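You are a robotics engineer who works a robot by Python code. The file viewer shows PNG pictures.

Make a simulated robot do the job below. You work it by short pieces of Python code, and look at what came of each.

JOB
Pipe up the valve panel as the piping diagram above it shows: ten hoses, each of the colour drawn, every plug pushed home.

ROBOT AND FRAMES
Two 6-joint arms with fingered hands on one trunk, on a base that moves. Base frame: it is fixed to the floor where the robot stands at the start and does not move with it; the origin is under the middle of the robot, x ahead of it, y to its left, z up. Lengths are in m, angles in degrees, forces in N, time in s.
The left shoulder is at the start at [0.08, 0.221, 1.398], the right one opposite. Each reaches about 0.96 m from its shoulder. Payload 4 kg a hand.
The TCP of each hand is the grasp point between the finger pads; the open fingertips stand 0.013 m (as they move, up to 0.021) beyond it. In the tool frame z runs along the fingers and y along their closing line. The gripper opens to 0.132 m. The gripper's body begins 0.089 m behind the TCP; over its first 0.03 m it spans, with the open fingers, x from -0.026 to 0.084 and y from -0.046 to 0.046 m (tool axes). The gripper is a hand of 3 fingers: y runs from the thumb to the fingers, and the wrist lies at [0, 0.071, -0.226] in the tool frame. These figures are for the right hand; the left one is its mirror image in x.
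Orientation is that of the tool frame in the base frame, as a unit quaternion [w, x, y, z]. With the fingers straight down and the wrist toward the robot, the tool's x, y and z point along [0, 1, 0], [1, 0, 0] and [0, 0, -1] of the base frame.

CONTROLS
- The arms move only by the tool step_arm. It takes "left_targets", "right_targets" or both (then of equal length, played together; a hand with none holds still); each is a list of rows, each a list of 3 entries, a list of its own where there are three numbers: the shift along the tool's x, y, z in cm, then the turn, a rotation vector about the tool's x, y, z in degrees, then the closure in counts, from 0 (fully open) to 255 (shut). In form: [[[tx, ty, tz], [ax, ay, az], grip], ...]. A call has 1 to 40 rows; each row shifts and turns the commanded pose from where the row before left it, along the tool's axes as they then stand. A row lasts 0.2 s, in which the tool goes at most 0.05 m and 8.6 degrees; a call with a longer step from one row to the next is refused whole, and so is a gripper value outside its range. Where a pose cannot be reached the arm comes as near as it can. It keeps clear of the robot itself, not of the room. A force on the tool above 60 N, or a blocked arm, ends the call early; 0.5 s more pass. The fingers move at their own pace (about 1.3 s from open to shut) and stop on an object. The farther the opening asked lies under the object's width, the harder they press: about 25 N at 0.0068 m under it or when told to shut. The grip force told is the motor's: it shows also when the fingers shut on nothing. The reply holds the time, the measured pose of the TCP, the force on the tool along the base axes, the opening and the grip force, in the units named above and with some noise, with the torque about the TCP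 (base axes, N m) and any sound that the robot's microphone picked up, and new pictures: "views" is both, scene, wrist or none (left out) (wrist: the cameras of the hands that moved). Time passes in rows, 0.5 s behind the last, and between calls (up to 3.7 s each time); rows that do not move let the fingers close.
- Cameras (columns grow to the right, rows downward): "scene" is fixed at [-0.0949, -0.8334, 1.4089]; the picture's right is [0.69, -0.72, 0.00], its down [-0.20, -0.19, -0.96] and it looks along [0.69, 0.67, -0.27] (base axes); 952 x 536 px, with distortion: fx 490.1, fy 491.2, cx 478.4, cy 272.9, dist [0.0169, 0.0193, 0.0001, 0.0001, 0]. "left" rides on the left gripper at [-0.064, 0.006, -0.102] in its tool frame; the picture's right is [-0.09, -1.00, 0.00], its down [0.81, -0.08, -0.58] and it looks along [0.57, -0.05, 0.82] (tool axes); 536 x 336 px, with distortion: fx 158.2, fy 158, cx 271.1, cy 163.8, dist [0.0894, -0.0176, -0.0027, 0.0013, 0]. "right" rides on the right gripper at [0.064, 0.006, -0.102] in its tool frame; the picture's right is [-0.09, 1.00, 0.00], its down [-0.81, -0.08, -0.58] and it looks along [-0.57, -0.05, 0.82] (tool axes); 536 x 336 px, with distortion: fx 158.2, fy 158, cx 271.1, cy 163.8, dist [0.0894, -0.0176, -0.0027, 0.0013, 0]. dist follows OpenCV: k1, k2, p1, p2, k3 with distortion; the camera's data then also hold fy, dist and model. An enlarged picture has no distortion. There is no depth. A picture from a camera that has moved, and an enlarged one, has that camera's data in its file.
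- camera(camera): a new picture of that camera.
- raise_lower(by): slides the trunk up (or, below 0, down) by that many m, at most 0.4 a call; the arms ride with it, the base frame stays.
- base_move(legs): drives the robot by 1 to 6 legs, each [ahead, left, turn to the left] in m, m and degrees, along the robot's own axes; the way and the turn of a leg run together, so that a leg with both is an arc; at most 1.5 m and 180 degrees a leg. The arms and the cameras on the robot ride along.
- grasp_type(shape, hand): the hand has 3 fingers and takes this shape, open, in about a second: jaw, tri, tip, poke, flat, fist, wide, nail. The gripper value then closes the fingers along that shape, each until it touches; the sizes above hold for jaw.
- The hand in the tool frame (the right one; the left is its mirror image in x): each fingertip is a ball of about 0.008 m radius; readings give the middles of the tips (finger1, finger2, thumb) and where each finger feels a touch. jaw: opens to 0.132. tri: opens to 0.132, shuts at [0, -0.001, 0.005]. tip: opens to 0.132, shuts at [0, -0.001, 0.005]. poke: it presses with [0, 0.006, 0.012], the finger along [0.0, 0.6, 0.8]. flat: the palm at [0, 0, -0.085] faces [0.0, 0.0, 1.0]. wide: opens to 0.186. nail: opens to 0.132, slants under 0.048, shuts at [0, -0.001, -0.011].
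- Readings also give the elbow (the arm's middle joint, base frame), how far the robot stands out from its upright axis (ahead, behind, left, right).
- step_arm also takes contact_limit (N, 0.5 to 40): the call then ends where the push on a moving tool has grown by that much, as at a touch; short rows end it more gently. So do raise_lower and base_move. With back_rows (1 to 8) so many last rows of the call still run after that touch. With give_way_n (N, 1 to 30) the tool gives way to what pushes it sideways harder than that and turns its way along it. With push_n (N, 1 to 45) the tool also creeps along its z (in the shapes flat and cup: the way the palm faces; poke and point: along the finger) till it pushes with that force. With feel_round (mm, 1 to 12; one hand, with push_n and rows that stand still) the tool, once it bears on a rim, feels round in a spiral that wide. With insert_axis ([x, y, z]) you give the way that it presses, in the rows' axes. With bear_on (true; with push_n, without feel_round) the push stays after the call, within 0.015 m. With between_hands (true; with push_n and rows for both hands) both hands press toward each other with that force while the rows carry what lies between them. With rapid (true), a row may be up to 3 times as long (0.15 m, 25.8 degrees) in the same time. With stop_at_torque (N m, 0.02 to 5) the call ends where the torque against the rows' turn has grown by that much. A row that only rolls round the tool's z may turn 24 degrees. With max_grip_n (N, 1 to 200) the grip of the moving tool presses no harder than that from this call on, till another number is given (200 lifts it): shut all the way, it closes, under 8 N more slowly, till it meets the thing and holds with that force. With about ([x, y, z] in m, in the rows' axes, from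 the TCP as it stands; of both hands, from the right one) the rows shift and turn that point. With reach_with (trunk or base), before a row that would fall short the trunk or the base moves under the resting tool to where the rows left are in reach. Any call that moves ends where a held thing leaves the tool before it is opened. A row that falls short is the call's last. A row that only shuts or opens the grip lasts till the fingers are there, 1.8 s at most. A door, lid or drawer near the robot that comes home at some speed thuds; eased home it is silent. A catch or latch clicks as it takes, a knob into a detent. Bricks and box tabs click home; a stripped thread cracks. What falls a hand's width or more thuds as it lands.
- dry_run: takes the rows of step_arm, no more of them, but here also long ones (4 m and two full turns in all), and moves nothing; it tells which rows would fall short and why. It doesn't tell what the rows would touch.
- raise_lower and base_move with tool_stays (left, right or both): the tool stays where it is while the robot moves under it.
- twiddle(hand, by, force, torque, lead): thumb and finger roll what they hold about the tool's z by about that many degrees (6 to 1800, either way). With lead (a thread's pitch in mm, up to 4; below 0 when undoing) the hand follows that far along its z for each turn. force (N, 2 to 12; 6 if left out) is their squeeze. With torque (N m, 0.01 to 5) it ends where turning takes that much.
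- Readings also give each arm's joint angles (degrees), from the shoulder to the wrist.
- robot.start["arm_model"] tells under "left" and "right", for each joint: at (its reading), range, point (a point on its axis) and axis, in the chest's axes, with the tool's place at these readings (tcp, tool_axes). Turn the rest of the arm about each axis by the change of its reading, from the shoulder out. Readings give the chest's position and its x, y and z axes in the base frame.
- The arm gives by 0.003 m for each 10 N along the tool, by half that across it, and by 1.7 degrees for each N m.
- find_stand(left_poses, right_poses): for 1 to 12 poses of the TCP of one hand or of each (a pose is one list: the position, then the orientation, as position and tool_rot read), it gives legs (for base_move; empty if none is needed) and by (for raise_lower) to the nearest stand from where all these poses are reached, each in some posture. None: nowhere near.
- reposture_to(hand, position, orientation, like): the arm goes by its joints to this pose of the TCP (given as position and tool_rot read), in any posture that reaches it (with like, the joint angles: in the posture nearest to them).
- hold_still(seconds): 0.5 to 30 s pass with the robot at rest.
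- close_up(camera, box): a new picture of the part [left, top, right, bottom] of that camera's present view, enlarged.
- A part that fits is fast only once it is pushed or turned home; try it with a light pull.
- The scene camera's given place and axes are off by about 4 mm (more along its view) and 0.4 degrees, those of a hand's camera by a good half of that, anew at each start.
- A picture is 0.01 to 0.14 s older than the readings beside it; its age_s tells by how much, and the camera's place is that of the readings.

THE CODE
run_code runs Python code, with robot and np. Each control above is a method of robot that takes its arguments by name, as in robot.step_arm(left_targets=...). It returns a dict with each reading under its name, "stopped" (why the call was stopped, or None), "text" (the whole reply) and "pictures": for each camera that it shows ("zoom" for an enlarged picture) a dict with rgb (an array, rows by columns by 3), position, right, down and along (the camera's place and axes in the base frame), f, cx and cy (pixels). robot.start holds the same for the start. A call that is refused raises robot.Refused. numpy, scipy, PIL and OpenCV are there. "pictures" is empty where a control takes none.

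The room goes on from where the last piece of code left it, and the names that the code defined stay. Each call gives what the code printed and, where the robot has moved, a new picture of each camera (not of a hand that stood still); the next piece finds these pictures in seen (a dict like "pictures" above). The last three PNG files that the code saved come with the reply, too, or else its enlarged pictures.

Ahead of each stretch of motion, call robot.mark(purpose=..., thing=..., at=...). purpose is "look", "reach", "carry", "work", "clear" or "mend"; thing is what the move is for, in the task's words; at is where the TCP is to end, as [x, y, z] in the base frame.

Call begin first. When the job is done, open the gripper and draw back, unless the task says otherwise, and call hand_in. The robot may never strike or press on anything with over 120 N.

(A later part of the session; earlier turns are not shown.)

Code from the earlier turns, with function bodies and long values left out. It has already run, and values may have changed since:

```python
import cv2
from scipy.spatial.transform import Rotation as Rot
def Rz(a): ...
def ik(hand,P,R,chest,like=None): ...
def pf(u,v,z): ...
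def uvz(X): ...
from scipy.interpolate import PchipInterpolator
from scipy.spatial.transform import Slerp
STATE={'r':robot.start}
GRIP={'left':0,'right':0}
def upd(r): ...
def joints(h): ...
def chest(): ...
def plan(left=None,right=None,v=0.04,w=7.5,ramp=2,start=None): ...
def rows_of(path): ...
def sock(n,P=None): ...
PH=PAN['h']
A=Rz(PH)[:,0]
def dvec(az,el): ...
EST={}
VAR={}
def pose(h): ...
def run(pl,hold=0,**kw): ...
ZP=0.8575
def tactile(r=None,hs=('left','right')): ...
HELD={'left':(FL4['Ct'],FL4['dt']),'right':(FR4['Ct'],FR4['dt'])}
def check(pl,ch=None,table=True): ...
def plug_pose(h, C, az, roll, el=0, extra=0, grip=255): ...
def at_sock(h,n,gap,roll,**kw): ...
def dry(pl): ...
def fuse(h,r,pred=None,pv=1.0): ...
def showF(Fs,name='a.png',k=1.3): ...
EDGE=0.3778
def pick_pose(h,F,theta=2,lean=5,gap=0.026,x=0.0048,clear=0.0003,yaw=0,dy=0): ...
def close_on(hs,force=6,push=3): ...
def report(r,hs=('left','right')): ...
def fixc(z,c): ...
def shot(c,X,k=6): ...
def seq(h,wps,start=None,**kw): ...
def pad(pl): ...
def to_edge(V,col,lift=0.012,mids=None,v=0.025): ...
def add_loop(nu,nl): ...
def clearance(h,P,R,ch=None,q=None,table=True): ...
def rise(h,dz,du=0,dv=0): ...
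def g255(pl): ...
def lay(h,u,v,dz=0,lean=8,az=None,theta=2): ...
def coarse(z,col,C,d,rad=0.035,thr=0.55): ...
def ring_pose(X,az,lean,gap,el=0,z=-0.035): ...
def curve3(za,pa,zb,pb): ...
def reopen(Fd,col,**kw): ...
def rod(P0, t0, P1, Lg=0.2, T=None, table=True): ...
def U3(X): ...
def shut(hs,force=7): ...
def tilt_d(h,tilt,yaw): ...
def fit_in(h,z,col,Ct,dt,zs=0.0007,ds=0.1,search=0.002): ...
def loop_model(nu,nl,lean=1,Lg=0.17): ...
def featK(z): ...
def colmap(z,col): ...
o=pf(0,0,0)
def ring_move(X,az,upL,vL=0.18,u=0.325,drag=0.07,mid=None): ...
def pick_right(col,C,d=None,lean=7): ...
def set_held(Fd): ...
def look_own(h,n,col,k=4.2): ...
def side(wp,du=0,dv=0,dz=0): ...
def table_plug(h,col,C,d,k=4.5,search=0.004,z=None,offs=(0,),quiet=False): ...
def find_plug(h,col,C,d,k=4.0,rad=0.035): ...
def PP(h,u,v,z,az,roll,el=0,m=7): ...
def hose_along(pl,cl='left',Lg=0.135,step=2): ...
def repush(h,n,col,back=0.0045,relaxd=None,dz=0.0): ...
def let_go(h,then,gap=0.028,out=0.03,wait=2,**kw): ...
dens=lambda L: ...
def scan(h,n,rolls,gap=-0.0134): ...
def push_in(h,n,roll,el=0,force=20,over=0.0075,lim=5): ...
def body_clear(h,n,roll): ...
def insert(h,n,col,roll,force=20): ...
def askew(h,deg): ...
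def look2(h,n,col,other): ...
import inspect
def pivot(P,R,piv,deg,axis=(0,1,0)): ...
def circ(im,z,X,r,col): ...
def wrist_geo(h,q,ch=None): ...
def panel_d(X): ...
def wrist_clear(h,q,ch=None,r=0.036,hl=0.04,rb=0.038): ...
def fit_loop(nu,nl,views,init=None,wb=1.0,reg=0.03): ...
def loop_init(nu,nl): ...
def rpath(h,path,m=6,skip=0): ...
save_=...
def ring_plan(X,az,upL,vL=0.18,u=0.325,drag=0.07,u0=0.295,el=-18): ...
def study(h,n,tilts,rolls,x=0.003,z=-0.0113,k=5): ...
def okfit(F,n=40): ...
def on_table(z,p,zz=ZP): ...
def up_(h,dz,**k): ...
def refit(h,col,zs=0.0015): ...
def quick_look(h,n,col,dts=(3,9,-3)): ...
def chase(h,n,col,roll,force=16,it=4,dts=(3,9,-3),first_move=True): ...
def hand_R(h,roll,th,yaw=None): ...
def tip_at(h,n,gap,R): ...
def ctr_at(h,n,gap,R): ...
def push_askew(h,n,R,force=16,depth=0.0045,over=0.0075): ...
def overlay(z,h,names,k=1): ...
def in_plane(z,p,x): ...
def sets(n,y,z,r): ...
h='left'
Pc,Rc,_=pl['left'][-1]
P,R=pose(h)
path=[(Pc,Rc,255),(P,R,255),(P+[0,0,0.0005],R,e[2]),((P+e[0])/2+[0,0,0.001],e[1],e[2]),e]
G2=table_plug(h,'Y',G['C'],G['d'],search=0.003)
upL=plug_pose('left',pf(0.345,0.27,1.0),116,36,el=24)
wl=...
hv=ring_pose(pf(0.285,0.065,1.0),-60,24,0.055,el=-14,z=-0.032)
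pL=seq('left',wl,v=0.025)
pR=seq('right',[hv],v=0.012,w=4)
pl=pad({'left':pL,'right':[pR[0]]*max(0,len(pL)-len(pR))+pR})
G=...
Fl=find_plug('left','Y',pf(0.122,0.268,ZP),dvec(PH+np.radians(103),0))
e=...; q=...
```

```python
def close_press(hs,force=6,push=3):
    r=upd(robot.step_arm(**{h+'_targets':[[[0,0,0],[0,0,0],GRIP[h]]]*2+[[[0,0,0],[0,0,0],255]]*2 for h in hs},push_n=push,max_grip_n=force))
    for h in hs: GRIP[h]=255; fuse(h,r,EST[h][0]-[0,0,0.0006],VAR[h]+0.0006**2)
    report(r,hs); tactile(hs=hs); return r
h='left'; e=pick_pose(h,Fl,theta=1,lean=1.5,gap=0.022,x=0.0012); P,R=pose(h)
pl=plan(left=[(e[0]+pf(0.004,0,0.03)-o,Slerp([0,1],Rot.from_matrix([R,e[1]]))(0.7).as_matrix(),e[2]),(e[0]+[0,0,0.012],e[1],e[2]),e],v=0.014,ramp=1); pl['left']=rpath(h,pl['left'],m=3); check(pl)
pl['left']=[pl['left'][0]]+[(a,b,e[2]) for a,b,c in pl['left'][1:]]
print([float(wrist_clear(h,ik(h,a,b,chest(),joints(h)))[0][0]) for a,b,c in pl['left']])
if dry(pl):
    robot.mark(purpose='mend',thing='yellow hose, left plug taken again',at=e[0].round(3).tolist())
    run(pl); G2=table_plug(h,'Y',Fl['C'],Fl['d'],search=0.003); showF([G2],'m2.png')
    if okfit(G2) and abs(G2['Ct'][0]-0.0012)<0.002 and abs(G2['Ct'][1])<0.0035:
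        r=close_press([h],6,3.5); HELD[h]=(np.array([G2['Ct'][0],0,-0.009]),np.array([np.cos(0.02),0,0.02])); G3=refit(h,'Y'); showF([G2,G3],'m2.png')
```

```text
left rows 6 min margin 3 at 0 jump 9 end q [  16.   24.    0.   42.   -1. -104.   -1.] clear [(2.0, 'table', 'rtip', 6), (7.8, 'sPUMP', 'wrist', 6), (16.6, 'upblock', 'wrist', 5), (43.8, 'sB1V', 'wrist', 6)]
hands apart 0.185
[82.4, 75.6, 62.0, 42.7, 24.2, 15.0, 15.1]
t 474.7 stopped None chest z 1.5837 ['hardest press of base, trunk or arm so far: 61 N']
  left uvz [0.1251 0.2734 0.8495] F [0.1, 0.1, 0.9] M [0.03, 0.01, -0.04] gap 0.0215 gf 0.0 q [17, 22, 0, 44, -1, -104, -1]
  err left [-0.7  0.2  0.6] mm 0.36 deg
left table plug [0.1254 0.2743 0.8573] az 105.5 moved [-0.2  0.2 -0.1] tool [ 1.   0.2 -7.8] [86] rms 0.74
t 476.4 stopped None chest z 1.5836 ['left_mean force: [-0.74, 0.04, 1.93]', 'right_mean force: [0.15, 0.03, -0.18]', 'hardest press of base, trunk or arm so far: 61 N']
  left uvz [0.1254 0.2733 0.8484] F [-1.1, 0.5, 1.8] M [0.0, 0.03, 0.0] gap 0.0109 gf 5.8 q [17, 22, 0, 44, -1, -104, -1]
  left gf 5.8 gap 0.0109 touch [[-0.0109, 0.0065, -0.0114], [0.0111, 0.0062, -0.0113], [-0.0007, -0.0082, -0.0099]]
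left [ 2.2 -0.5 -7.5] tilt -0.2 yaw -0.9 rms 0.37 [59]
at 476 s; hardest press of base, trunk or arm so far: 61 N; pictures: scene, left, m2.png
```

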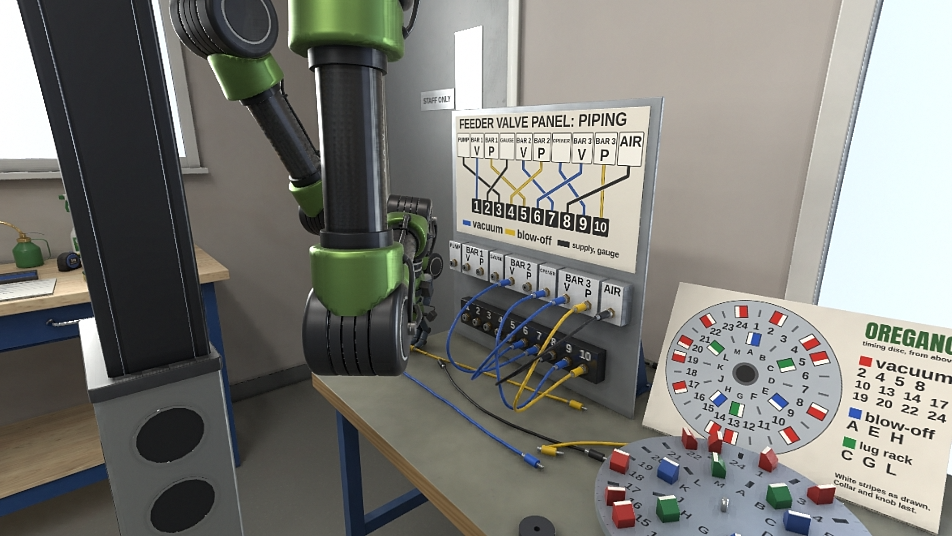

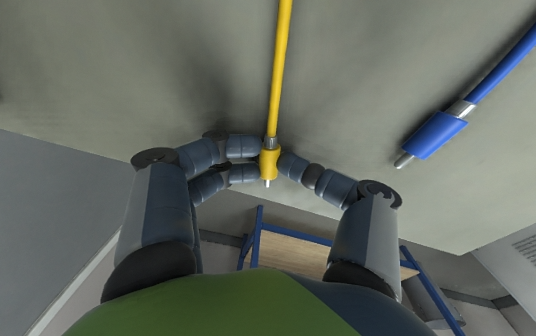

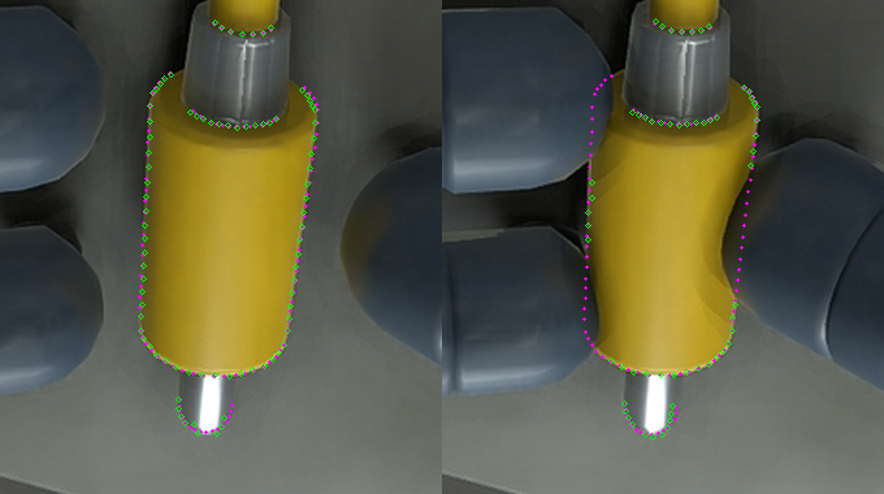

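```python
HELD['left']=(np.array([0.002,0,-0.0083]),tilt_d('left',0.5,-0.5))
upL=plug_pose('left',pf(0.345,0.275,0.985),116,35,el=26)
wl=[PP('left',0.128,0.275,0.88,106,6,11,m=5),PP('left',0.145,0.28,0.92,108,15,22,m=5),PP('left',0.25,0.285,0.96,112,27,26,m=5),upL]
hv=ring_pose(pf(0.275,0.05,1.0),-60,24,0.055,el=-12,z=-0.032)
pL=rpath('left',seq('left',wl,v=0.025),m=4); pR=seq('right',[hv],v=0.012,w=4); pl=pad({'left':pL,'right':[pR[0]]*max(0,len(pL)-len(pR))+pR}); check(pl,table=False)
print([float(wrist_clear('left',ik('left',a,b,chest(),joints('left')))[0][0]) for a,b,c in pl['left'][:8]])
if dry(pl):
    robot.mark(purpose='carry',thing='yellow hose out from under the loops',at=upL[0].round(3).tolist())
    r=run(pl); tactile(hs=['left'])
    za=shot('right',pf(0.26,0.08,0.9),1.0); zb=shot('scene',pf(0.22,0.05,0.92),3.0)
    save_(za,'m1.png'); save_(zb,'m2.png',1)
    if not r['stopped']: G=refit('left','Y')
```

```text
left rows 14 min margin 4 at 5 jump 11 end q [   2.  -34.    0.  118.  -22. -100.   25.] clear [(8.0, 'sPUMP', 'wrist', 1), (18.5, 'upblock', 'wrist', 0), (28.0, 'sB1V', 'wrist', 3), (46.4, 'plate', 'wrist', 0)]
right rows 14 min margin 8 at 8 jump 3 end q [ -49.    1.    0.   94.   17. -106.   21.] clear [(54.0, 'loopB2V', 'fdj', 10), (138.0, 'loopB3V', 'ftip', 12), (142.9, 'loopOPEN', 'fdj', 0), (182.7, 'pB2V', 'fk', 11)]
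hands apart 0.048
[16.8, 18.6, 26.6, 37.6, 66.5, 95.1, 124.0, 153.0]
t 479.7 stopped None chest z 1.5841 ['hardest press of base, trunk or arm so far: 61 N']
  left uvz [0.3408 0.2794 0.9784] F [0.9, 1.0, 0.0] M [0.0, -0.01, -0.03] gap 0.0102 gf 6.1 q [2, -34, 0, 118, -22, -100, 24]
  right uvz [0.2672 0.0615 0.9718] F [-0.6, 0.2, 0.0] M [0.02, 0.02, 0.0] gap 0.0547 gf 0.1 q [-50, 1, 0, 94, 17, -106, 21]
  err left [0.6 1.1 0.4] mm 0.30 deg
  err right [-0.4 -0.2  0.4] mm 0.46 deg
  left gf 6.1 gap 0.0102 touch [[-0.0118, 0.0071, -0.0109], [0.0115, 0.0058, -0.0109], [0.0, -0.0066, -0.0107]]
left [ 2.4 -0.4 -6.3] tilt -1.0 yaw -1.1 rms 0.41 [62]
at 480 s; hardest press of base, trunk or arm so far: 61 N; pictures: scene, right, left, m1.png, m2.png
```

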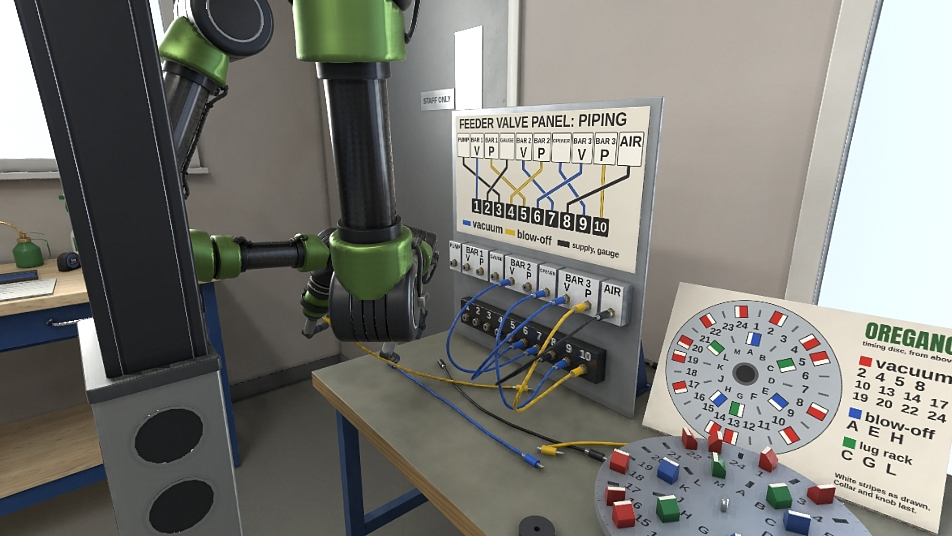

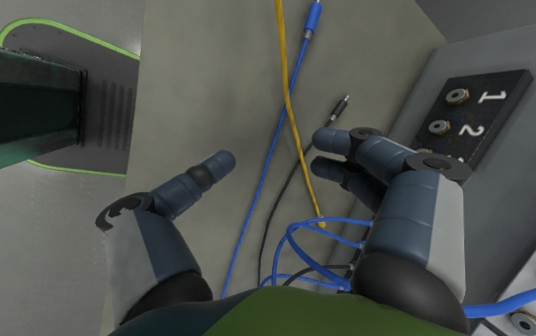

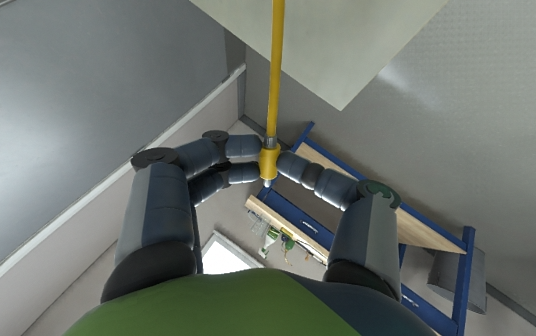

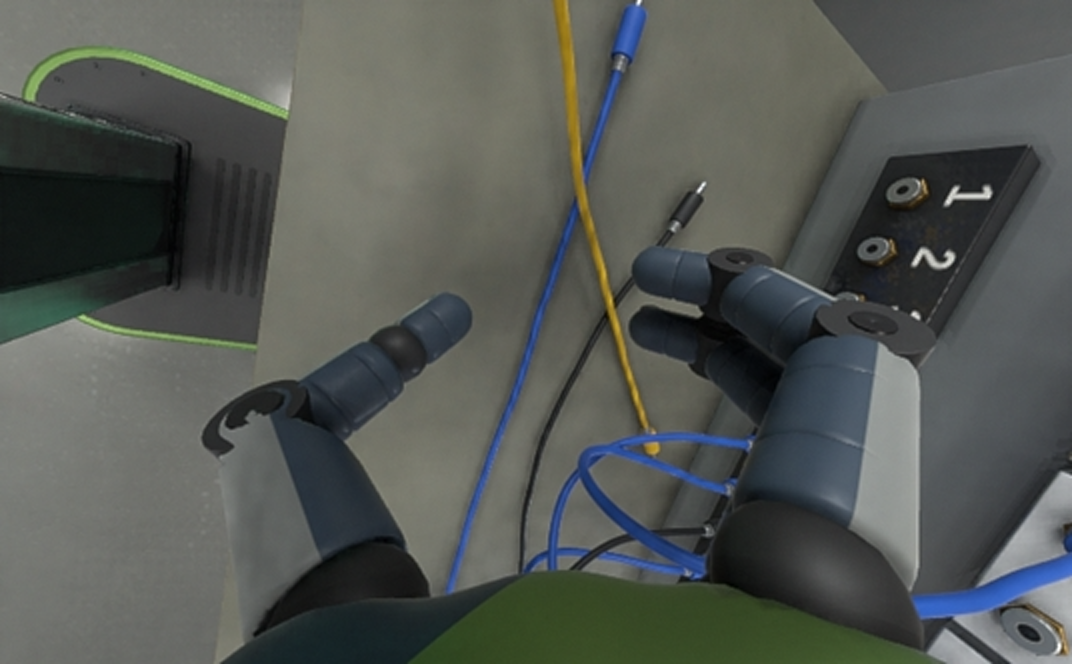

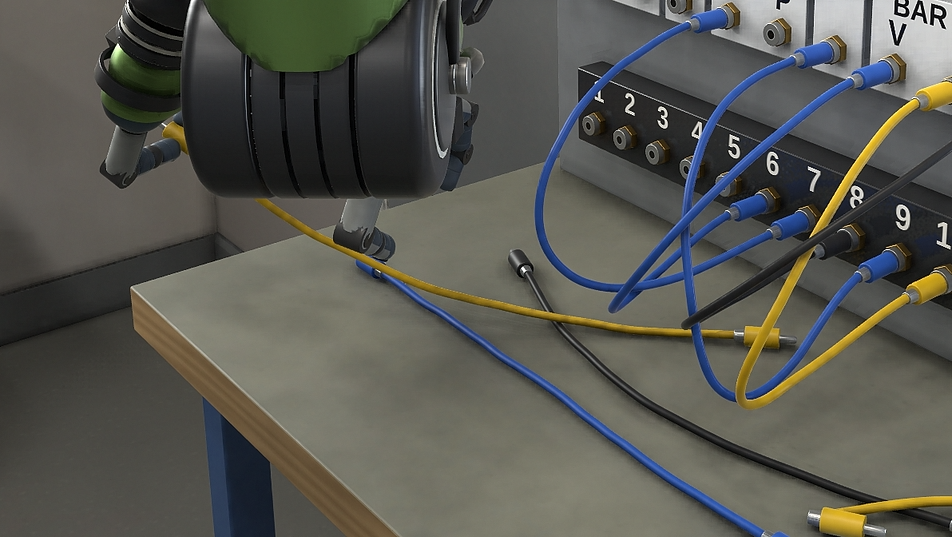

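```python
pa=np.array([(561,5),(568,60),(573,120),(578,180),(590,235),(606,295),(625,365),(645,425)])/2
Xs=curve3(za,pa,zb,[(259,200),(300,226),(345,252),(390,273),(440,291),(500,306),(560,318),(620,328),(680,332),(735,335)])
Xd=PchipInterpolator(np.arange(len(Xs)),Xs)(np.linspace(0,len(Xs)-1,200)); i=np.argmin(np.abs(Xd[:,2]-0.899)); X=Xd[i]; dd=Rz(PH).T@(Xd[i+8]-Xd[max(0,i-8)]); az=np.degrees(np.arctan2(dd[1],dd[0])); print(uvz(X),az)
pl,p2,at,wr=ring_plan(X,az,upL,u0=0.295); print(dry(pl))
```

```text
[0.2758 0.1775 0.9135] 0.3
[0.2624 0.166  0.9028] 0.1
[0.2467 0.1474 0.8923] 0.3
[0.2287 0.1225 0.8835] 0.3
[0.2027 0.0956 0.8734] 0.0
[0.1659 0.0583 0.8633] 0.2
[0.114  0.001  0.8553] 0.1
[ 0.0614 -0.0582  0.8568] 0.0
[0.2573 0.1606 0.8991] -48.91557366087837
right rows 9 min margin 9 at 0 jump 11 end q [-53.  29.   0.  37.  21. -83.   3.] clear [(18.5, 'table', 'ttip', 8), (58.3, 'loopB2V', 'fk', 0), (138.4, 'loopB3V', 'ftip', 0), (139.1, 'pB2V', 'wrist', 8)]
left rows 9 min margin 15 at 0 jump 1 end q [   2.  -33.    0.  118.  -23. -100.   24.] clear [(121.6, 'table', 'tdj', 0), (207.9, 'loopB2V', 'cam', 0), (281.0, 'loopB3V', 'cam', 0), (293.6, 'sPUMP', 'rk', 0)]
hands apart 0.010
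left rows 29 min margin 11 at 18 jump 5 end q [  22.  -18.    0.   92.  -12. -102.  -20.] clear [(4.9, 'table', 'ttip', 19), (156.3, 'loopB2V', 'wrist', 19), (214.5, 'loopB3V', 'cam', 19), (237.9, 'pB2V', 'wrist', 19)]
right rows 29 min margin 9 at 22 jump 58 end q [ -23.  -20.    0.  101.    9. -105.   24.] clear [(6.9, 'table', 'ttip', 19), (30.8, 'loopB2V', 'fk', 8), (58.1, 'loopB3P', 'fk', 24), (64.0, 'loopB3V', 'fdj', 11)]
hands apart 0.020
True
at 480 s; hardest press of base, trunk or arm so far: 61 N; pictures: scene
```

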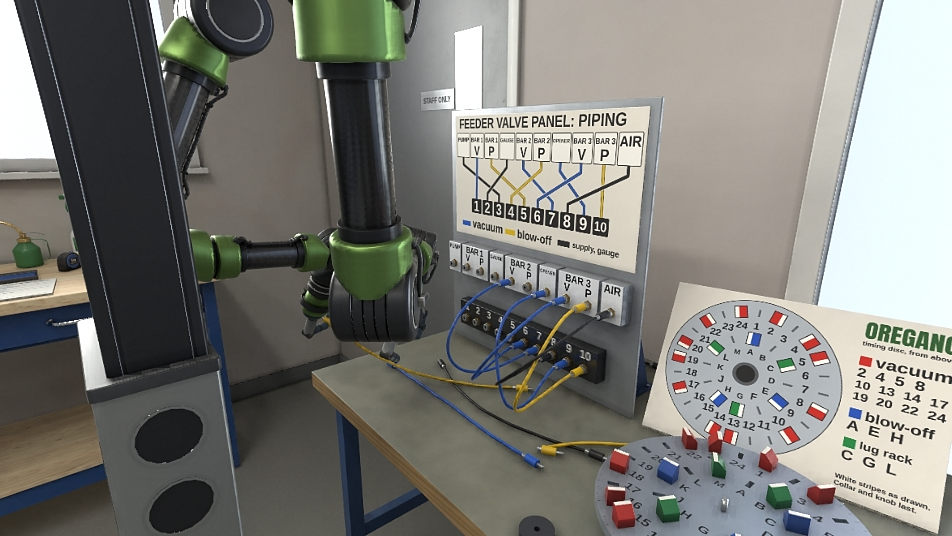

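```python
src=inspect.getsource(ring_plan).replace("el=-18):","el=-18,zr=-0.032):").replace("el=el,z=-0.032)","el=el,z=zr)"); exec(src)
i=np.argmin(np.abs(Xd[:,2]-0.888)); X=Xd[i]; dd=Rz(PH).T@(Xd[i+8]-Xd[max(0,i-8)]); az=np.degrees(np.arctan2(dd[1],dd[0])); print(uvz(X),az)
pl,p2,at,wr=ring_plan(X,az-4,upL,u0=0.295,zr=-0.024)
if dry(pl):
    robot.mark(purpose='reach',thing='yellow hose, to lead its far end',at=at[0].round(3).tolist()); r=run(pl)
    if not r['stopped'] and dry(p2):
        robot.mark(purpose='carry',thing='yellow hose, far end to the front',at=wr[-1][0].round(3).tolist()); r=run(p2); tactile(hs=['left'])
        z=shot('right',pf(0.32,-0.23,ZP),2.0); save_(z,'m2.png',1)
```

```text
[0.2383 0.1356 0.8879] -55.35259182016317
right rows 9 min margin 9 at 0 jump 9 end q [-49.  23.   0.  45.  23. -83.  10.] clear [(14.4, 'table', 'ttip', 8), (40.8, 'loopB2V', 'wrist', 8), (119.0, 'pB2V', 'wrist', 8), (130.7, 'loopOPEN', 'wrist', 6)]
left rows 9 min margin 15 at 0 jump 1 end q [   2.  -33.    0.  118.  -23. -100.   24.] clear [(121.6, 'table', 'tdj', 0), (207.9, 'loopB2V', 'cam', 0), (281.0, 'loopB3V', 'cam', 0), (293.6, 'sPUMP', 'rk', 0)]
hands apart 0.030
left rows 29 min margin 11 at 18 jump 5 end q [  22.  -18.    0.   92.  -12. -102.  -20.] clear [(4.9, 'table', 'ttip', 19), (156.3, 'loopB2V', 'wrist', 19), (214.5, 'loopB3V', 'cam', 19), (237.9, 'pB2V', 'wrist', 19)]
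right rows 29 min margin 9 at 22 jump 49 end q [ -23.  -20.    0.  101.    9. -105.   24.] clear [(6.9, 'table', 'ttip', 19), (28.4, 'loopB2V', 'fk', 7), (58.1, 'loopB3P', 'fk', 24), (64.0, 'loopB3V', 'fdj', 11)]
hands apart 0.036
t 484.2 stopped None chest z 1.5836 ['hardest press of base, trunk or arm so far: 61 N']
  right uvz [0.2345 0.1471 0.8656] F [0.6, 1.0, -0.6] M [-0.04, 0.02, 0.03] gap 0.0001 gf 16.1 q [-50, 23, 0, 46, 23, -83, 11]
  err right [ 0.5  1.3 -0.8] mm 0.45 deg
t 491.4 stopped None chest z 1.5841 ['hardest press of base, trunk or arm so far: 61 N']
  left uvz [0.3291 0.2473 0.8539] F [0.3, -0.4, -0.4] M [-0.01, 0.02, 0.01] gap 0.0102 gf 6.0 q [22, -18, 0, 93, -12, -102, -20]
  right uvz [ 0.3184 -0.2062  0.8888] F [0.3, -0.3, 0.3] M [-0.01, -0.04, 0.01] gap 0.0816 gf 0.0 q [-23, -21, 0, 101, 9, -105, 24]
  err left [-0.5 -0.5  0.3] mm 0.25 deg
  err right [-0.7  1.7 -2. ] mm 0.54 deg
  left gf 6.0 gap 0.0102 touch [[-0.0124, 0.0056, -0.0107], [0.011, 0.0059, -0.0114], [0.0002, -0.0065, -0.0119]]
at 491 s; hardest press of base, trunk or arm so far: 61 N; pictures: scene, right, left, m2.png
```

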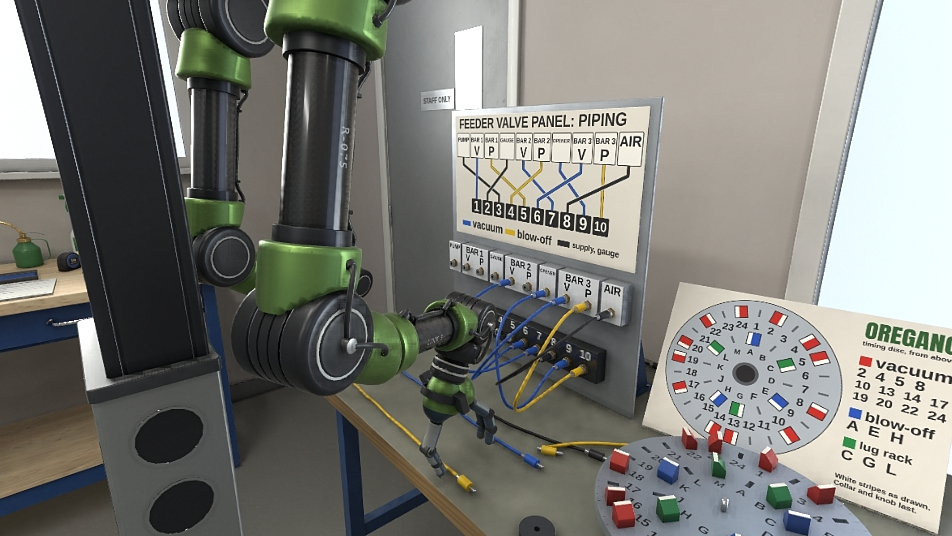

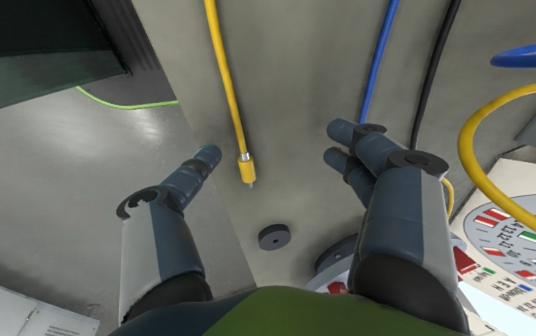

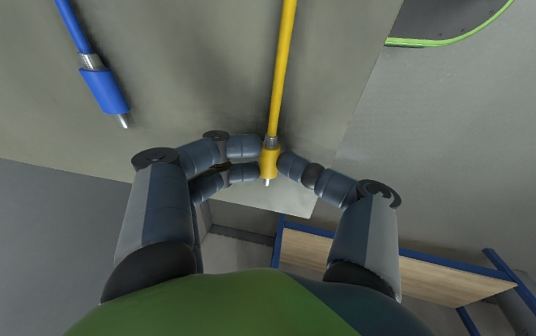

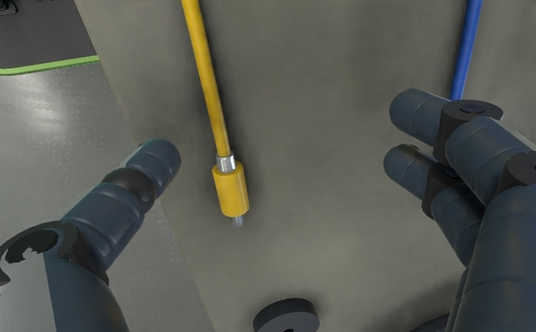

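```python
G,ok=pick_right('Y',pf(0.337,-0.237,ZP),lean=5); print(ok)
Gl=refit('left','Y'); showF([Gl,G],'m2.png')
study('left','5',(9,14),(53,60,67),k=3); study('right','B1P',(3,),(5,15,25,35),k=3)
```

```text
right table plug [ 0.3401 -0.2396  0.8575] az -91.6 moved [0.6 4.1 0. ] tool [-32.6 -28.3  26.4] [88] rms 0.25
right rows 5 min margin 6 at 3 jump 6 end q [ -14.  -17.    0.   91.    8. -108.   17.] clear [(3.0, 'table', 'ttip', 5), (58.5, 'loopB3P', 'fk', 0), (64.1, 'loopAIR', 'wrist', 5), (80.8, 'loopOPEN', 'rk', 0)]
hands apart 0.280
t 493.0 stopped None chest z 1.5841 ['hardest press of base, trunk or arm so far: 61 N']
  right uvz [ 0.3392 -0.2382  0.8506] F [0.5, 0.1, -0.6] M [-0.03, -0.03, 0.0] gap 0.0293 gf 2.5 q [-15, -18, 0, 92, 8, -107, 17]
  err right [-0.1 -0.2  0.3] mm 0.25 deg
right table plug [ 0.34   -0.2399  0.8576] az -91.6 moved [ 0.1 -0.3  0.1] tool [-2.  -0.1 -7. ] [81] rms 0.61
t 495.4 stopped None chest z 1.5842 ['left_mean force: [0.21, -0.24, -0.11]', 'right_mean force: [-0.41, 1.1, 3.11]', 'hardest press of base, trunk or arm so far: 61 N']
  right uvz [ 0.3387 -0.2385  0.8499] F [0.1, 1.0, 2.9] M [-0.04, 0.01, -0.01] gap 0.0104 gf 4.7 q [-15, -18, 0, 91, 8, -107, 17]
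  right gf 4.7 gap 0.0104 touch [[0.0103, 0.0073, -0.0086], [-0.0122, 0.0079, -0.0082], [-0.0004, -0.006, -0.0111]]
True
left [ 2.1 -0.5 -6.7] tilt 0.1 yaw -0.3 rms 0.37 [62]
9 53 m 46 [(9.5, 'lowblock', 'fdj'), (12.1, 's4', 'tm'), (15.7, 's3', 'tp')] (6.2, 'sB1P', 'wball')
9 60 m 48 [(9.5, 'lowblock', 'fdj'), (14.9, 's4', 'tp'), (15.4, 's3', 'body1')] (8.6, 'sB1P', 'wball')
9 67 m 44 [(9.5, 'lowblock', 'fdj'), (9.5, 's3', 'body1'), (17.0, 's4', 'tp')] (12.0, 'sB1P', 'wcyl')
14 53 m 49 [(9.9, 'lowblock', 'ftip'), (13.9, 's4', 'tdj'), (17.8, 'p6', 'rd')] (21.2, 'sB1P', 'wball')
14 60 m 51 [(9.9, 'lowblock', 'ftip'), (16.5, 's4', 'tdj'), (19.8, 'p6', 'rtip')] (23.1, 'sB1P', 'wball')
14 67 m 50 [(9.9, 'lowblock', 'ftip'), (16.8, 's3', 'body1'), (19.4, 's4', 'tdj')] (27.4, 'sB1P', 'wcyl')
3 5 no ik
3 15 no ik
3 25 m 21 [(5.3, 'sGAUGE', 'tk'), (8.1, 'upblock', 'fk'), (14.3, 'sB1V', 'fdj')] (17.4, 'plate', 'wcyl')
3 35 m 23 [(5.1, 'sGAUGE', 'tk'), (8.2, 'upblock', 'fk'), (20.0, 'sB1V', 'fdj')] (17.9, 'plate', 'wcyl')
at 495 s; hardest press of base, trunk or arm so far: 61 N; pictures: scene, right, m2.png
```

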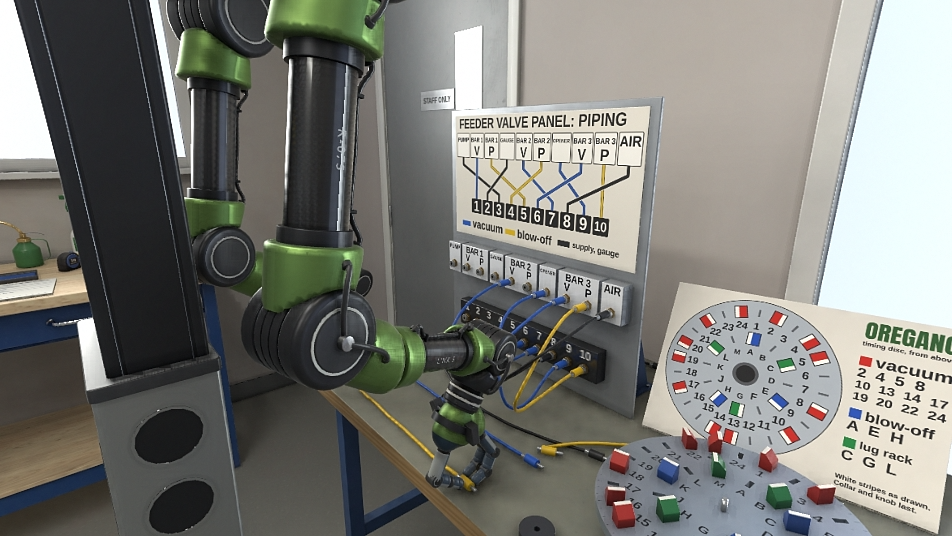

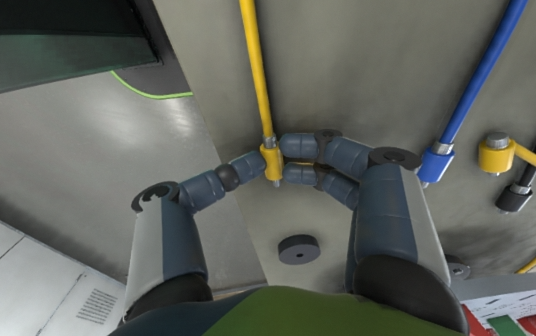

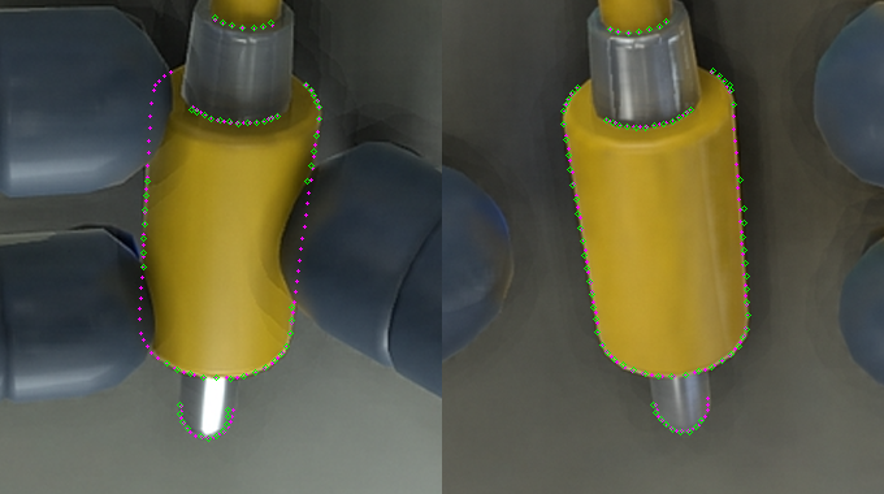

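```python
HELD['right']=(np.array([-0.002,0,-0.0072]),HELD['right'][1]); HELD['left']=(np.array([0.002,0,-0.0075]),HELD['left'][1])
V={'left':0.180,'right':0.180-0.4872}; Fd2=None
Fd=to_edge(V,'Y',lift=0.005)
if Fd and all(okfit(F) and abs(uvz(F['C'])[0]-EDGE)<0.005 for F in Fd.values()):
    Fd2=reopen(Fd,'Y',x={'left':0.0026,'right':0.0024},theta={'left':13,'right':8},z={'left':-0.0116,'right':-0.0113}); showF(list(Fd.values())+list(Fd2.values()),'m2.png')
elif Fd: showF(list(Fd.values()),'m2.png')
```

```text
left rows 6 min margin 13 at 0 jump 5 end q [  7. -34.   0. 102.  -4. -83.  -4.] clear [(5.1, 'table', 'ttip', 0), (204.6, 'loopB2V', 'cam', 3), (240.3, 'sPUMP', 'wrist', 0), (242.3, 'sB1V', 'wrist', 0)]
right rows 6 min margin 8 at 0 jump 7 end q [  1. -34.   0. 102.  -2. -83.   2.] clear [(2.5, 'table', 'ttip', 0), (64.7, 'loopAIR', 'wrist', 0), (69.9, 'loopB3P', 'wrist', 0), (72.7, 'disc', 'fk', 5)]
hands apart 0.304
t 497.2 stopped None chest z 1.5847 ['hardest press of base, trunk or arm so far: 61 N']
  left uvz [0.3737 0.1791 0.8513] F [0.0, 0.2, -0.1] M [-0.02, 0.0, 0.0] gap 0.0103 gf 5.7 q [8, -35, 0, 102, -4, -83, -5]
  right uvz [ 0.3742 -0.3063  0.8514] F [-0.6, 0.5, 3.3] M [0.08, -0.03, -0.02] gap 0.0094 gf 5.7 q [1, -35, 0, 102, -2, -84, 2]
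  err left [0.1 0.6 0.2] mm 0.15 deg
  err right [-0.4 -0.6  0.1] mm 0.33 deg
  left gf 5.7 gap 0.0103 touch [[-0.0114, 0.0062, -0.0112], [0.0115, 0.0058, -0.0113], [0.0, -0.0072, -0.0108]]
  right gf 5.7 gap 0.0094 touch [[0.0103, 0.0067, -0.0081], [-0.0138, 0.0069, -0.0059], [0.0001, -0.0056, -0.0097]]
left table plug [0.3769 0.1806 0.8575] az 92.8 moved [-0.   0.6  0. ] tool [ 1.9 -0.4 -6.9] [56] rms 0.54
right table plug [ 0.376  -0.3079  0.8575] az -88.3 moved [ 0.8 -0.8 -0. ] tool [-2.   0.8 -6.2] [54] rms 0.51
t 499.1 stopped None chest z 1.5846 ['hardest press of base, trunk or arm so far: 61 N']
  left uvz [0.372  0.1809 0.8461] F [-0.5, -1.4, 0.3] M [0.0, -0.03, 0.02] gap 0.0206 gf 0.0 q [-10, -33, 0, 99, -6, -84, 21]
  right uvz [ 0.3713 -0.3064  0.8473] F [0.5, 0.1, 0.2] M [0.01, 0.0, 0.0] gap 0.0209 gf 0.1 q [-8, -34, 0, 100, -4, -83, 12]
  err left [-0.3  0.  -0.4] mm 0.27 deg
  err right [0.5 0.4 0.4] mm 0.44 deg
left table plug [0.3754 0.1796 0.8574] az 92.6 moved [ 0.7 -1.  -0.1] tool [  1.6   1.4 -11.7] [81] rms 0.77
right table plug [ 0.3767 -0.3081  0.8573] az -90.6 moved [-0.5 -0.2 -0.1] tool [ -3.1  -0.7 -11.1] [87] rms 0.60
at 499 s; hardest press of base, trunk or arm so far: 61 N; pictures: scene, right, left, m2.png
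```

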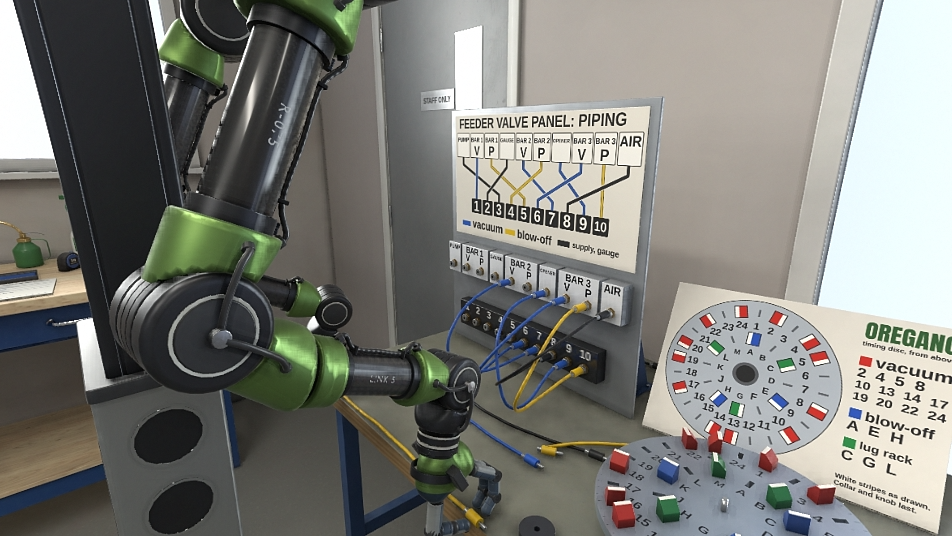

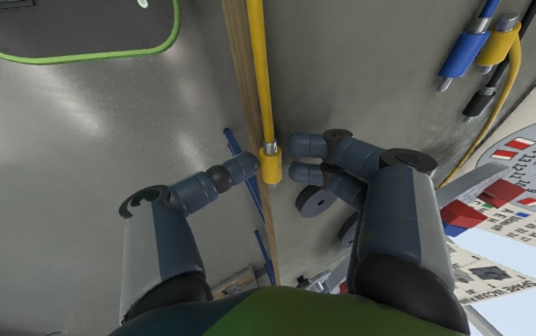

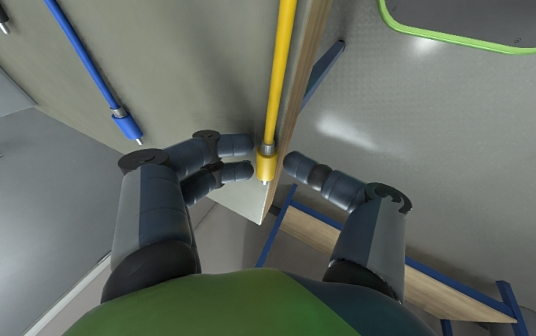

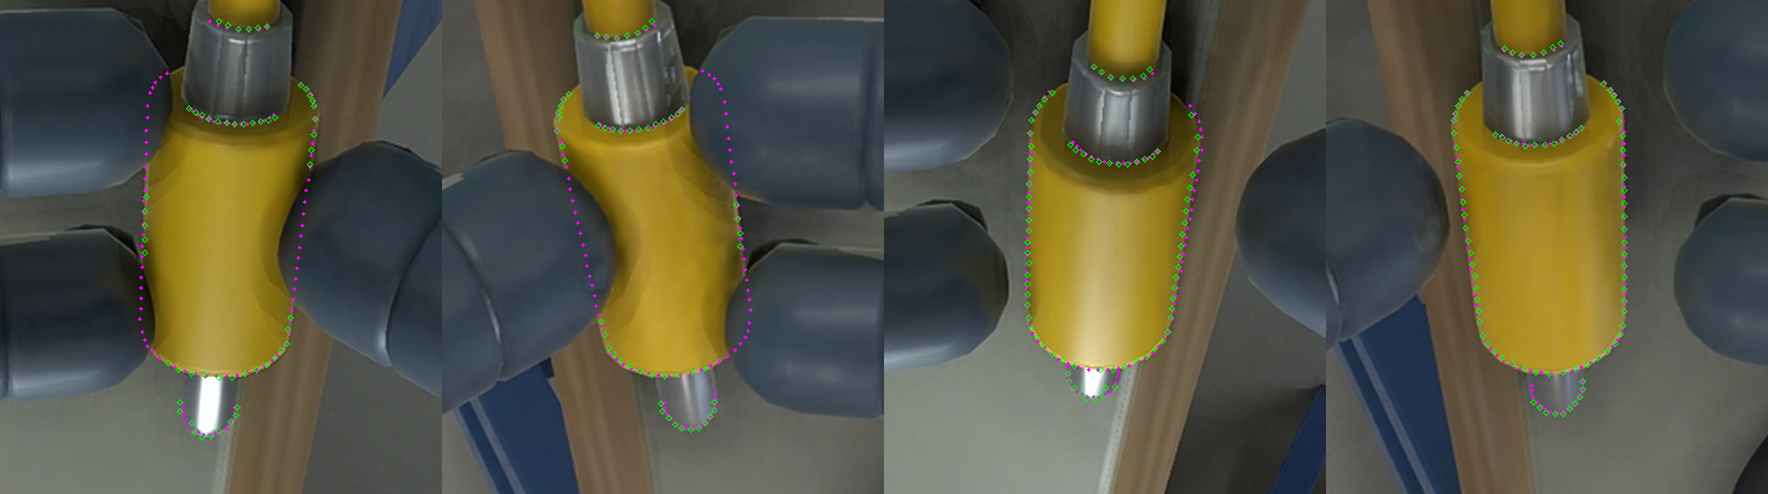

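```python
def prep_grip(Fd2,xl=0.0025,xr=-0.0025):
    st={}; dx={}
    for h,x in(('left',xl),('right',xr)):
        dx[h]=Fd2[h]['Ct'][0]-x; P,R=pose(h); st[h]=(P+R[:,0]*dx[h],R)
    set_held({h:dict(Ct=np.r_[x,Fd2[h]['Ct'][1:]],dt=Fd2[h]['dt']) for h,x in(('left',xl),('right',xr))}); return st,dx
def do_grip(st,dx,force=8):
    r=upd(robot.step_arm(**{h+'_targets':[[[round(dx[h]*100,3),0,0],[0,0,0],GRIP[h]]]+[[[0,0,0],[0,0,0],255]]*2 for h in st},max_grip_n=force))
    for h in st: EST[h]=st[h]; GRIP[h]=255
    tactile(); return all(0.007<r[h+'_finger_gap']<0.013 and r[h+'_touch'] is not None and all(t is not None for t in r[h+'_touch']) for h in st)
def insert2(h,n,col,roll,thmin,force=16,it=4,dts=(0,6,-6,12)):
    Fs=[]; ok=False
    for i in range(it):
        F=quick_look(h,n,col,dts); Fs.append(F)
        if not F['good']: break
        R_=hand_R(h,roll,max(F['tilt'],thmin)); ang=np.degrees(Rot.from_matrix(pose(h)[1].T@R_).magnitude()); e=ctr_at(h,n,-0.0134,R_); q=ik(h,e[0],R_,chest(),joints(h))
        wc=-99 if q is None else wrist_clear(h,q)[0][0]; print('  turn %.1f wrist %.0f'%(ang,wc))
        if wc<7: break
        if ang<4.5 and np.abs(F['e'][1:]).max()<3.2 and F['e'][0]>2.5: ok=push_askew(h,n,R_,force=force); break
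        tgt=tip_at(h,n,0.0055,R_); p=plan(**{h:[tgt]},v=0.01,w=7,ramp=0); r=upd(robot.step_arm(**{h+'_targets':rows_of(p[h])})); EST[h]=tgt[:2]
        if r['stopped'] or np.linalg.norm(r[h+'_contact_force'])>5 or 'leant' in r['text']: fuse(h,r); report(r,[h]); break
    z=shot(h,sock(n)-A*0.013,4.2); showF(Fs[-3:]+[dict(im=cv2.resize(z['rgb'][:,120:417],(340,380)))],'m2.png'); print('in' if ok else 'NOT in',n); return ok
st,dx=prep_grip(Fd2); print(HELD,dx); rollL=61
wl=[side(rise('left',0.025),dv=-0.004),PP('left',0.355,0.165,0.945,84,27,17),PP('left',0.29,0.155,0.98,64,36,23),PP('left',0.19,0.13,0.975,36,48,15),PP('left',0.10,0.075,0.949,11,58,4),at_sock('left','5',0.02,rollL),at_sock('left','5',0.008,rollL)]
wr=[side(rise('right',0.025),dv=0.004),PP('right',0.368,-0.278,0.945,-90,27,17),PP('right',0.365,-0.245,0.99,-95,33,26),PP('right',0.36,-0.19,1.03,-97,38,32),PP('right',0.355,-0.145,1.06,-97,42,35),PP('right',0.345,-0.127,1.07,-97,43,36),PP('right',0.34,-0.124,1.072,-97,43,36)]
pl=g255(plan(left=wl,right=wr,v=0.025,w=6,start=st)); check(pl,table=False); print(dry(pl)); hose_along(pl,'left',step=4)
```

```text
{'left': (array([ 0.0025,  0.0003, -0.0122]), array([ 0.9709, -0.0087,  0.2392])), 'right': (array([-0.0025,  0.0003, -0.0106]), array([-0.9913, -0.0087,  0.1315]))} {'left': np.float64(-0.0009058398754792562), 'right': np.float64(-0.0006078711335873736)}
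left rows 26 min margin 11 at 6 jump 12 end q [  3.  12.   0.  62.  22. -65. -90.] clear [(17.4, 's5', 'ftip', 26), (23.8, 'loopB3V', 'rtip', 26), (24.3, 'p6', 'rtip', 26), (30.4, 'lowblock', 'fdj', 26)]
right rows 26 min margin 7 at 11 jump 11 end q [ -75.  -25.    0.  126.  -15. -107.   78.] clear [(76.0, 'disc', 'fdj', 0), (121.5, 'loopB3P', 'rk', 6), (127.8, 'loopAIR', 'rk', 7), (158.3, 'loopB3V', 'rdj', 16)]
hands apart 0.101
True
2 span 0.440 mid [ 0.35  -0.065  0.856] M tool [-0. 12.  1.] loop 0.173 B2V
6 span 0.402 mid [ 0.371 -0.06   0.856] M tool [-1. 13.  6.] loop 0.171 B3P
10 span 0.372 mid [ 0.351 -0.05   0.868] M tool [-2. 15.  7.] loop 0.148 B2V
14 span 0.345 mid [ 0.337 -0.041  0.871] M tool [-3. 17. 12.] loop 0.120 B2V
18 span 0.328 mid [ 0.321 -0.031  0.878] M tool [-4. 17. 16.] loop 0.093 B2V
22 span 0.329 mid [ 0.298 -0.028  0.885] M tool [-4. 15. 18.] loop 0.064 B2V
26 span 0.343 mid [ 0.262 -0.031  0.891] M tool [-4. 14. 18.] loop 0.042 B2V
at 499 s; hardest press of base, trunk or arm so far: 61 N; pictures: scene
```

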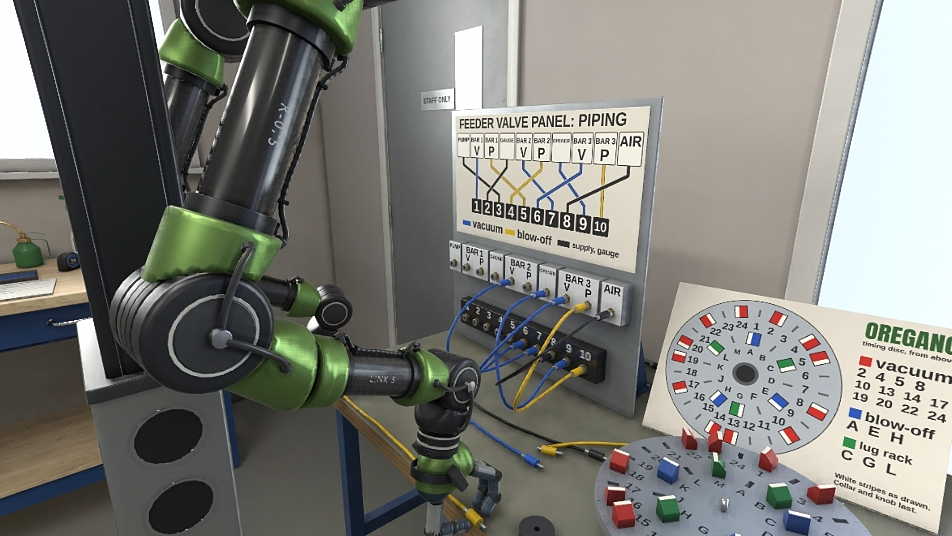

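```python
robot.mark(purpose='reach',thing='yellow hose plugs, deeper grip',at=pose('left')[0].round(3).tolist())
if do_grip(st,dx):
    robot.mark(purpose='carry',thing='yellow hose to socket 5',at=wl[-1][0].round(3).tolist())
    r=run(pl); tactile()
    if not r['stopped']: ok=insert2('left','5','Y',rollL,11.5)
```

```text
left gf 7.7 gap 0.0117 touch [[-0.0117, 0.009, -0.0089], [0.011, 0.0066, -0.0101], [0.001, -0.0078, -0.0144]]
  right gf 7.4 gap 0.0125 touch [[0.0095, 0.0089, -0.0124], [-0.01, 0.0072, -0.0099], [-0.0002, -0.0079, -0.012]]
t 506.7 stopped None chest z 1.5833 ['hardest press of base, trunk or arm so far: 61 N']
  left uvz [0.0332 0.011  0.9273] F [0.0, 0.5, -0.7] M [0.0, -0.02, -0.01] gap 0.0101 gf 5.6 q [2, 11, 0, 63, 22, -66, -90]
  right uvz [ 0.3329 -0.1282  1.0636] F [-0.3, -0.7, 0.4] M [0.0, 0.0, -0.01] gap 0.0122 gf 8.3 q [-76, -25, 0, 126, -15, -108, 78]
  err left [ 0.7 -0.3 -1.4] mm 0.14 deg
  err right [ 0.5  0.5 -1.2] mm 0.30 deg
  left gf 5.6 gap 0.0101 touch [[-0.0089, 0.0074, -0.0144], [0.0108, 0.0068, -0.0101], [0.0002, -0.0065, -0.0134]]
  right gf 8.3 gap 0.0122 touch [[0.0085, 0.0071, -0.0102], [-0.0111, 0.0058, -0.0101], [0.0001, -0.008, -0.0096]]
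left anchor [ 0.4  0.8 -0.4] [  3.8   0.6 -12. ] tilt 28.2 yaw -4.2 rms 0.75 [53] dev 14.9
left 5 tip u,v,z mm [ 6.5 -4.4 -6.1] az -10.8 el -10.2
  turn 14.8 wrist 67
left anchor [-0.5 -0.7 -0.9] [  3.2   0.5 -11.9] tilt 30.1 yaw -7.3 rms 0.72 [40] dev 3.8
left 5 tip u,v,z mm [ 6.4 -1.1 -2.9] az -0.3 el -3.8
  turn 3.8 wrist 74
511.7 None [-1.6  1.  -0.5] 0.0083
513.0 None [-3.3  1.3  0.3] 0.0066 lat 0.00012494265095307206
more 16.385166246605408
t 515.2 stopped None chest z 1.5838 ['left_mean force: [-22.51, 2.49, 5.17]', 'right_mean force: [0.03, -0.11, -0.34]', 'hardest press of base, trunk or arm so far: 61 N']
  left uvz [0.011  0.0109 0.9288] F [-23.6, 2.0, 5.1] M [0.05, -0.37, 0.22] gap 0.0042 gf 15.9 q [0, 6, 0, 67, 21, -46, -83]
  left gf 15.9 gap 0.0042 touch [None, [0.0143, 0.0062, -0.0089], [0.0024, -0.0017, -0.0146]]
left 5 tip u,v,z mm [-12.2  -1.    0.1] az -0.3 el -0.0
NOT in 5
at 515 s; hardest press of base, trunk or arm so far: 61 N; pictures: scene, right, left, m2.png
```

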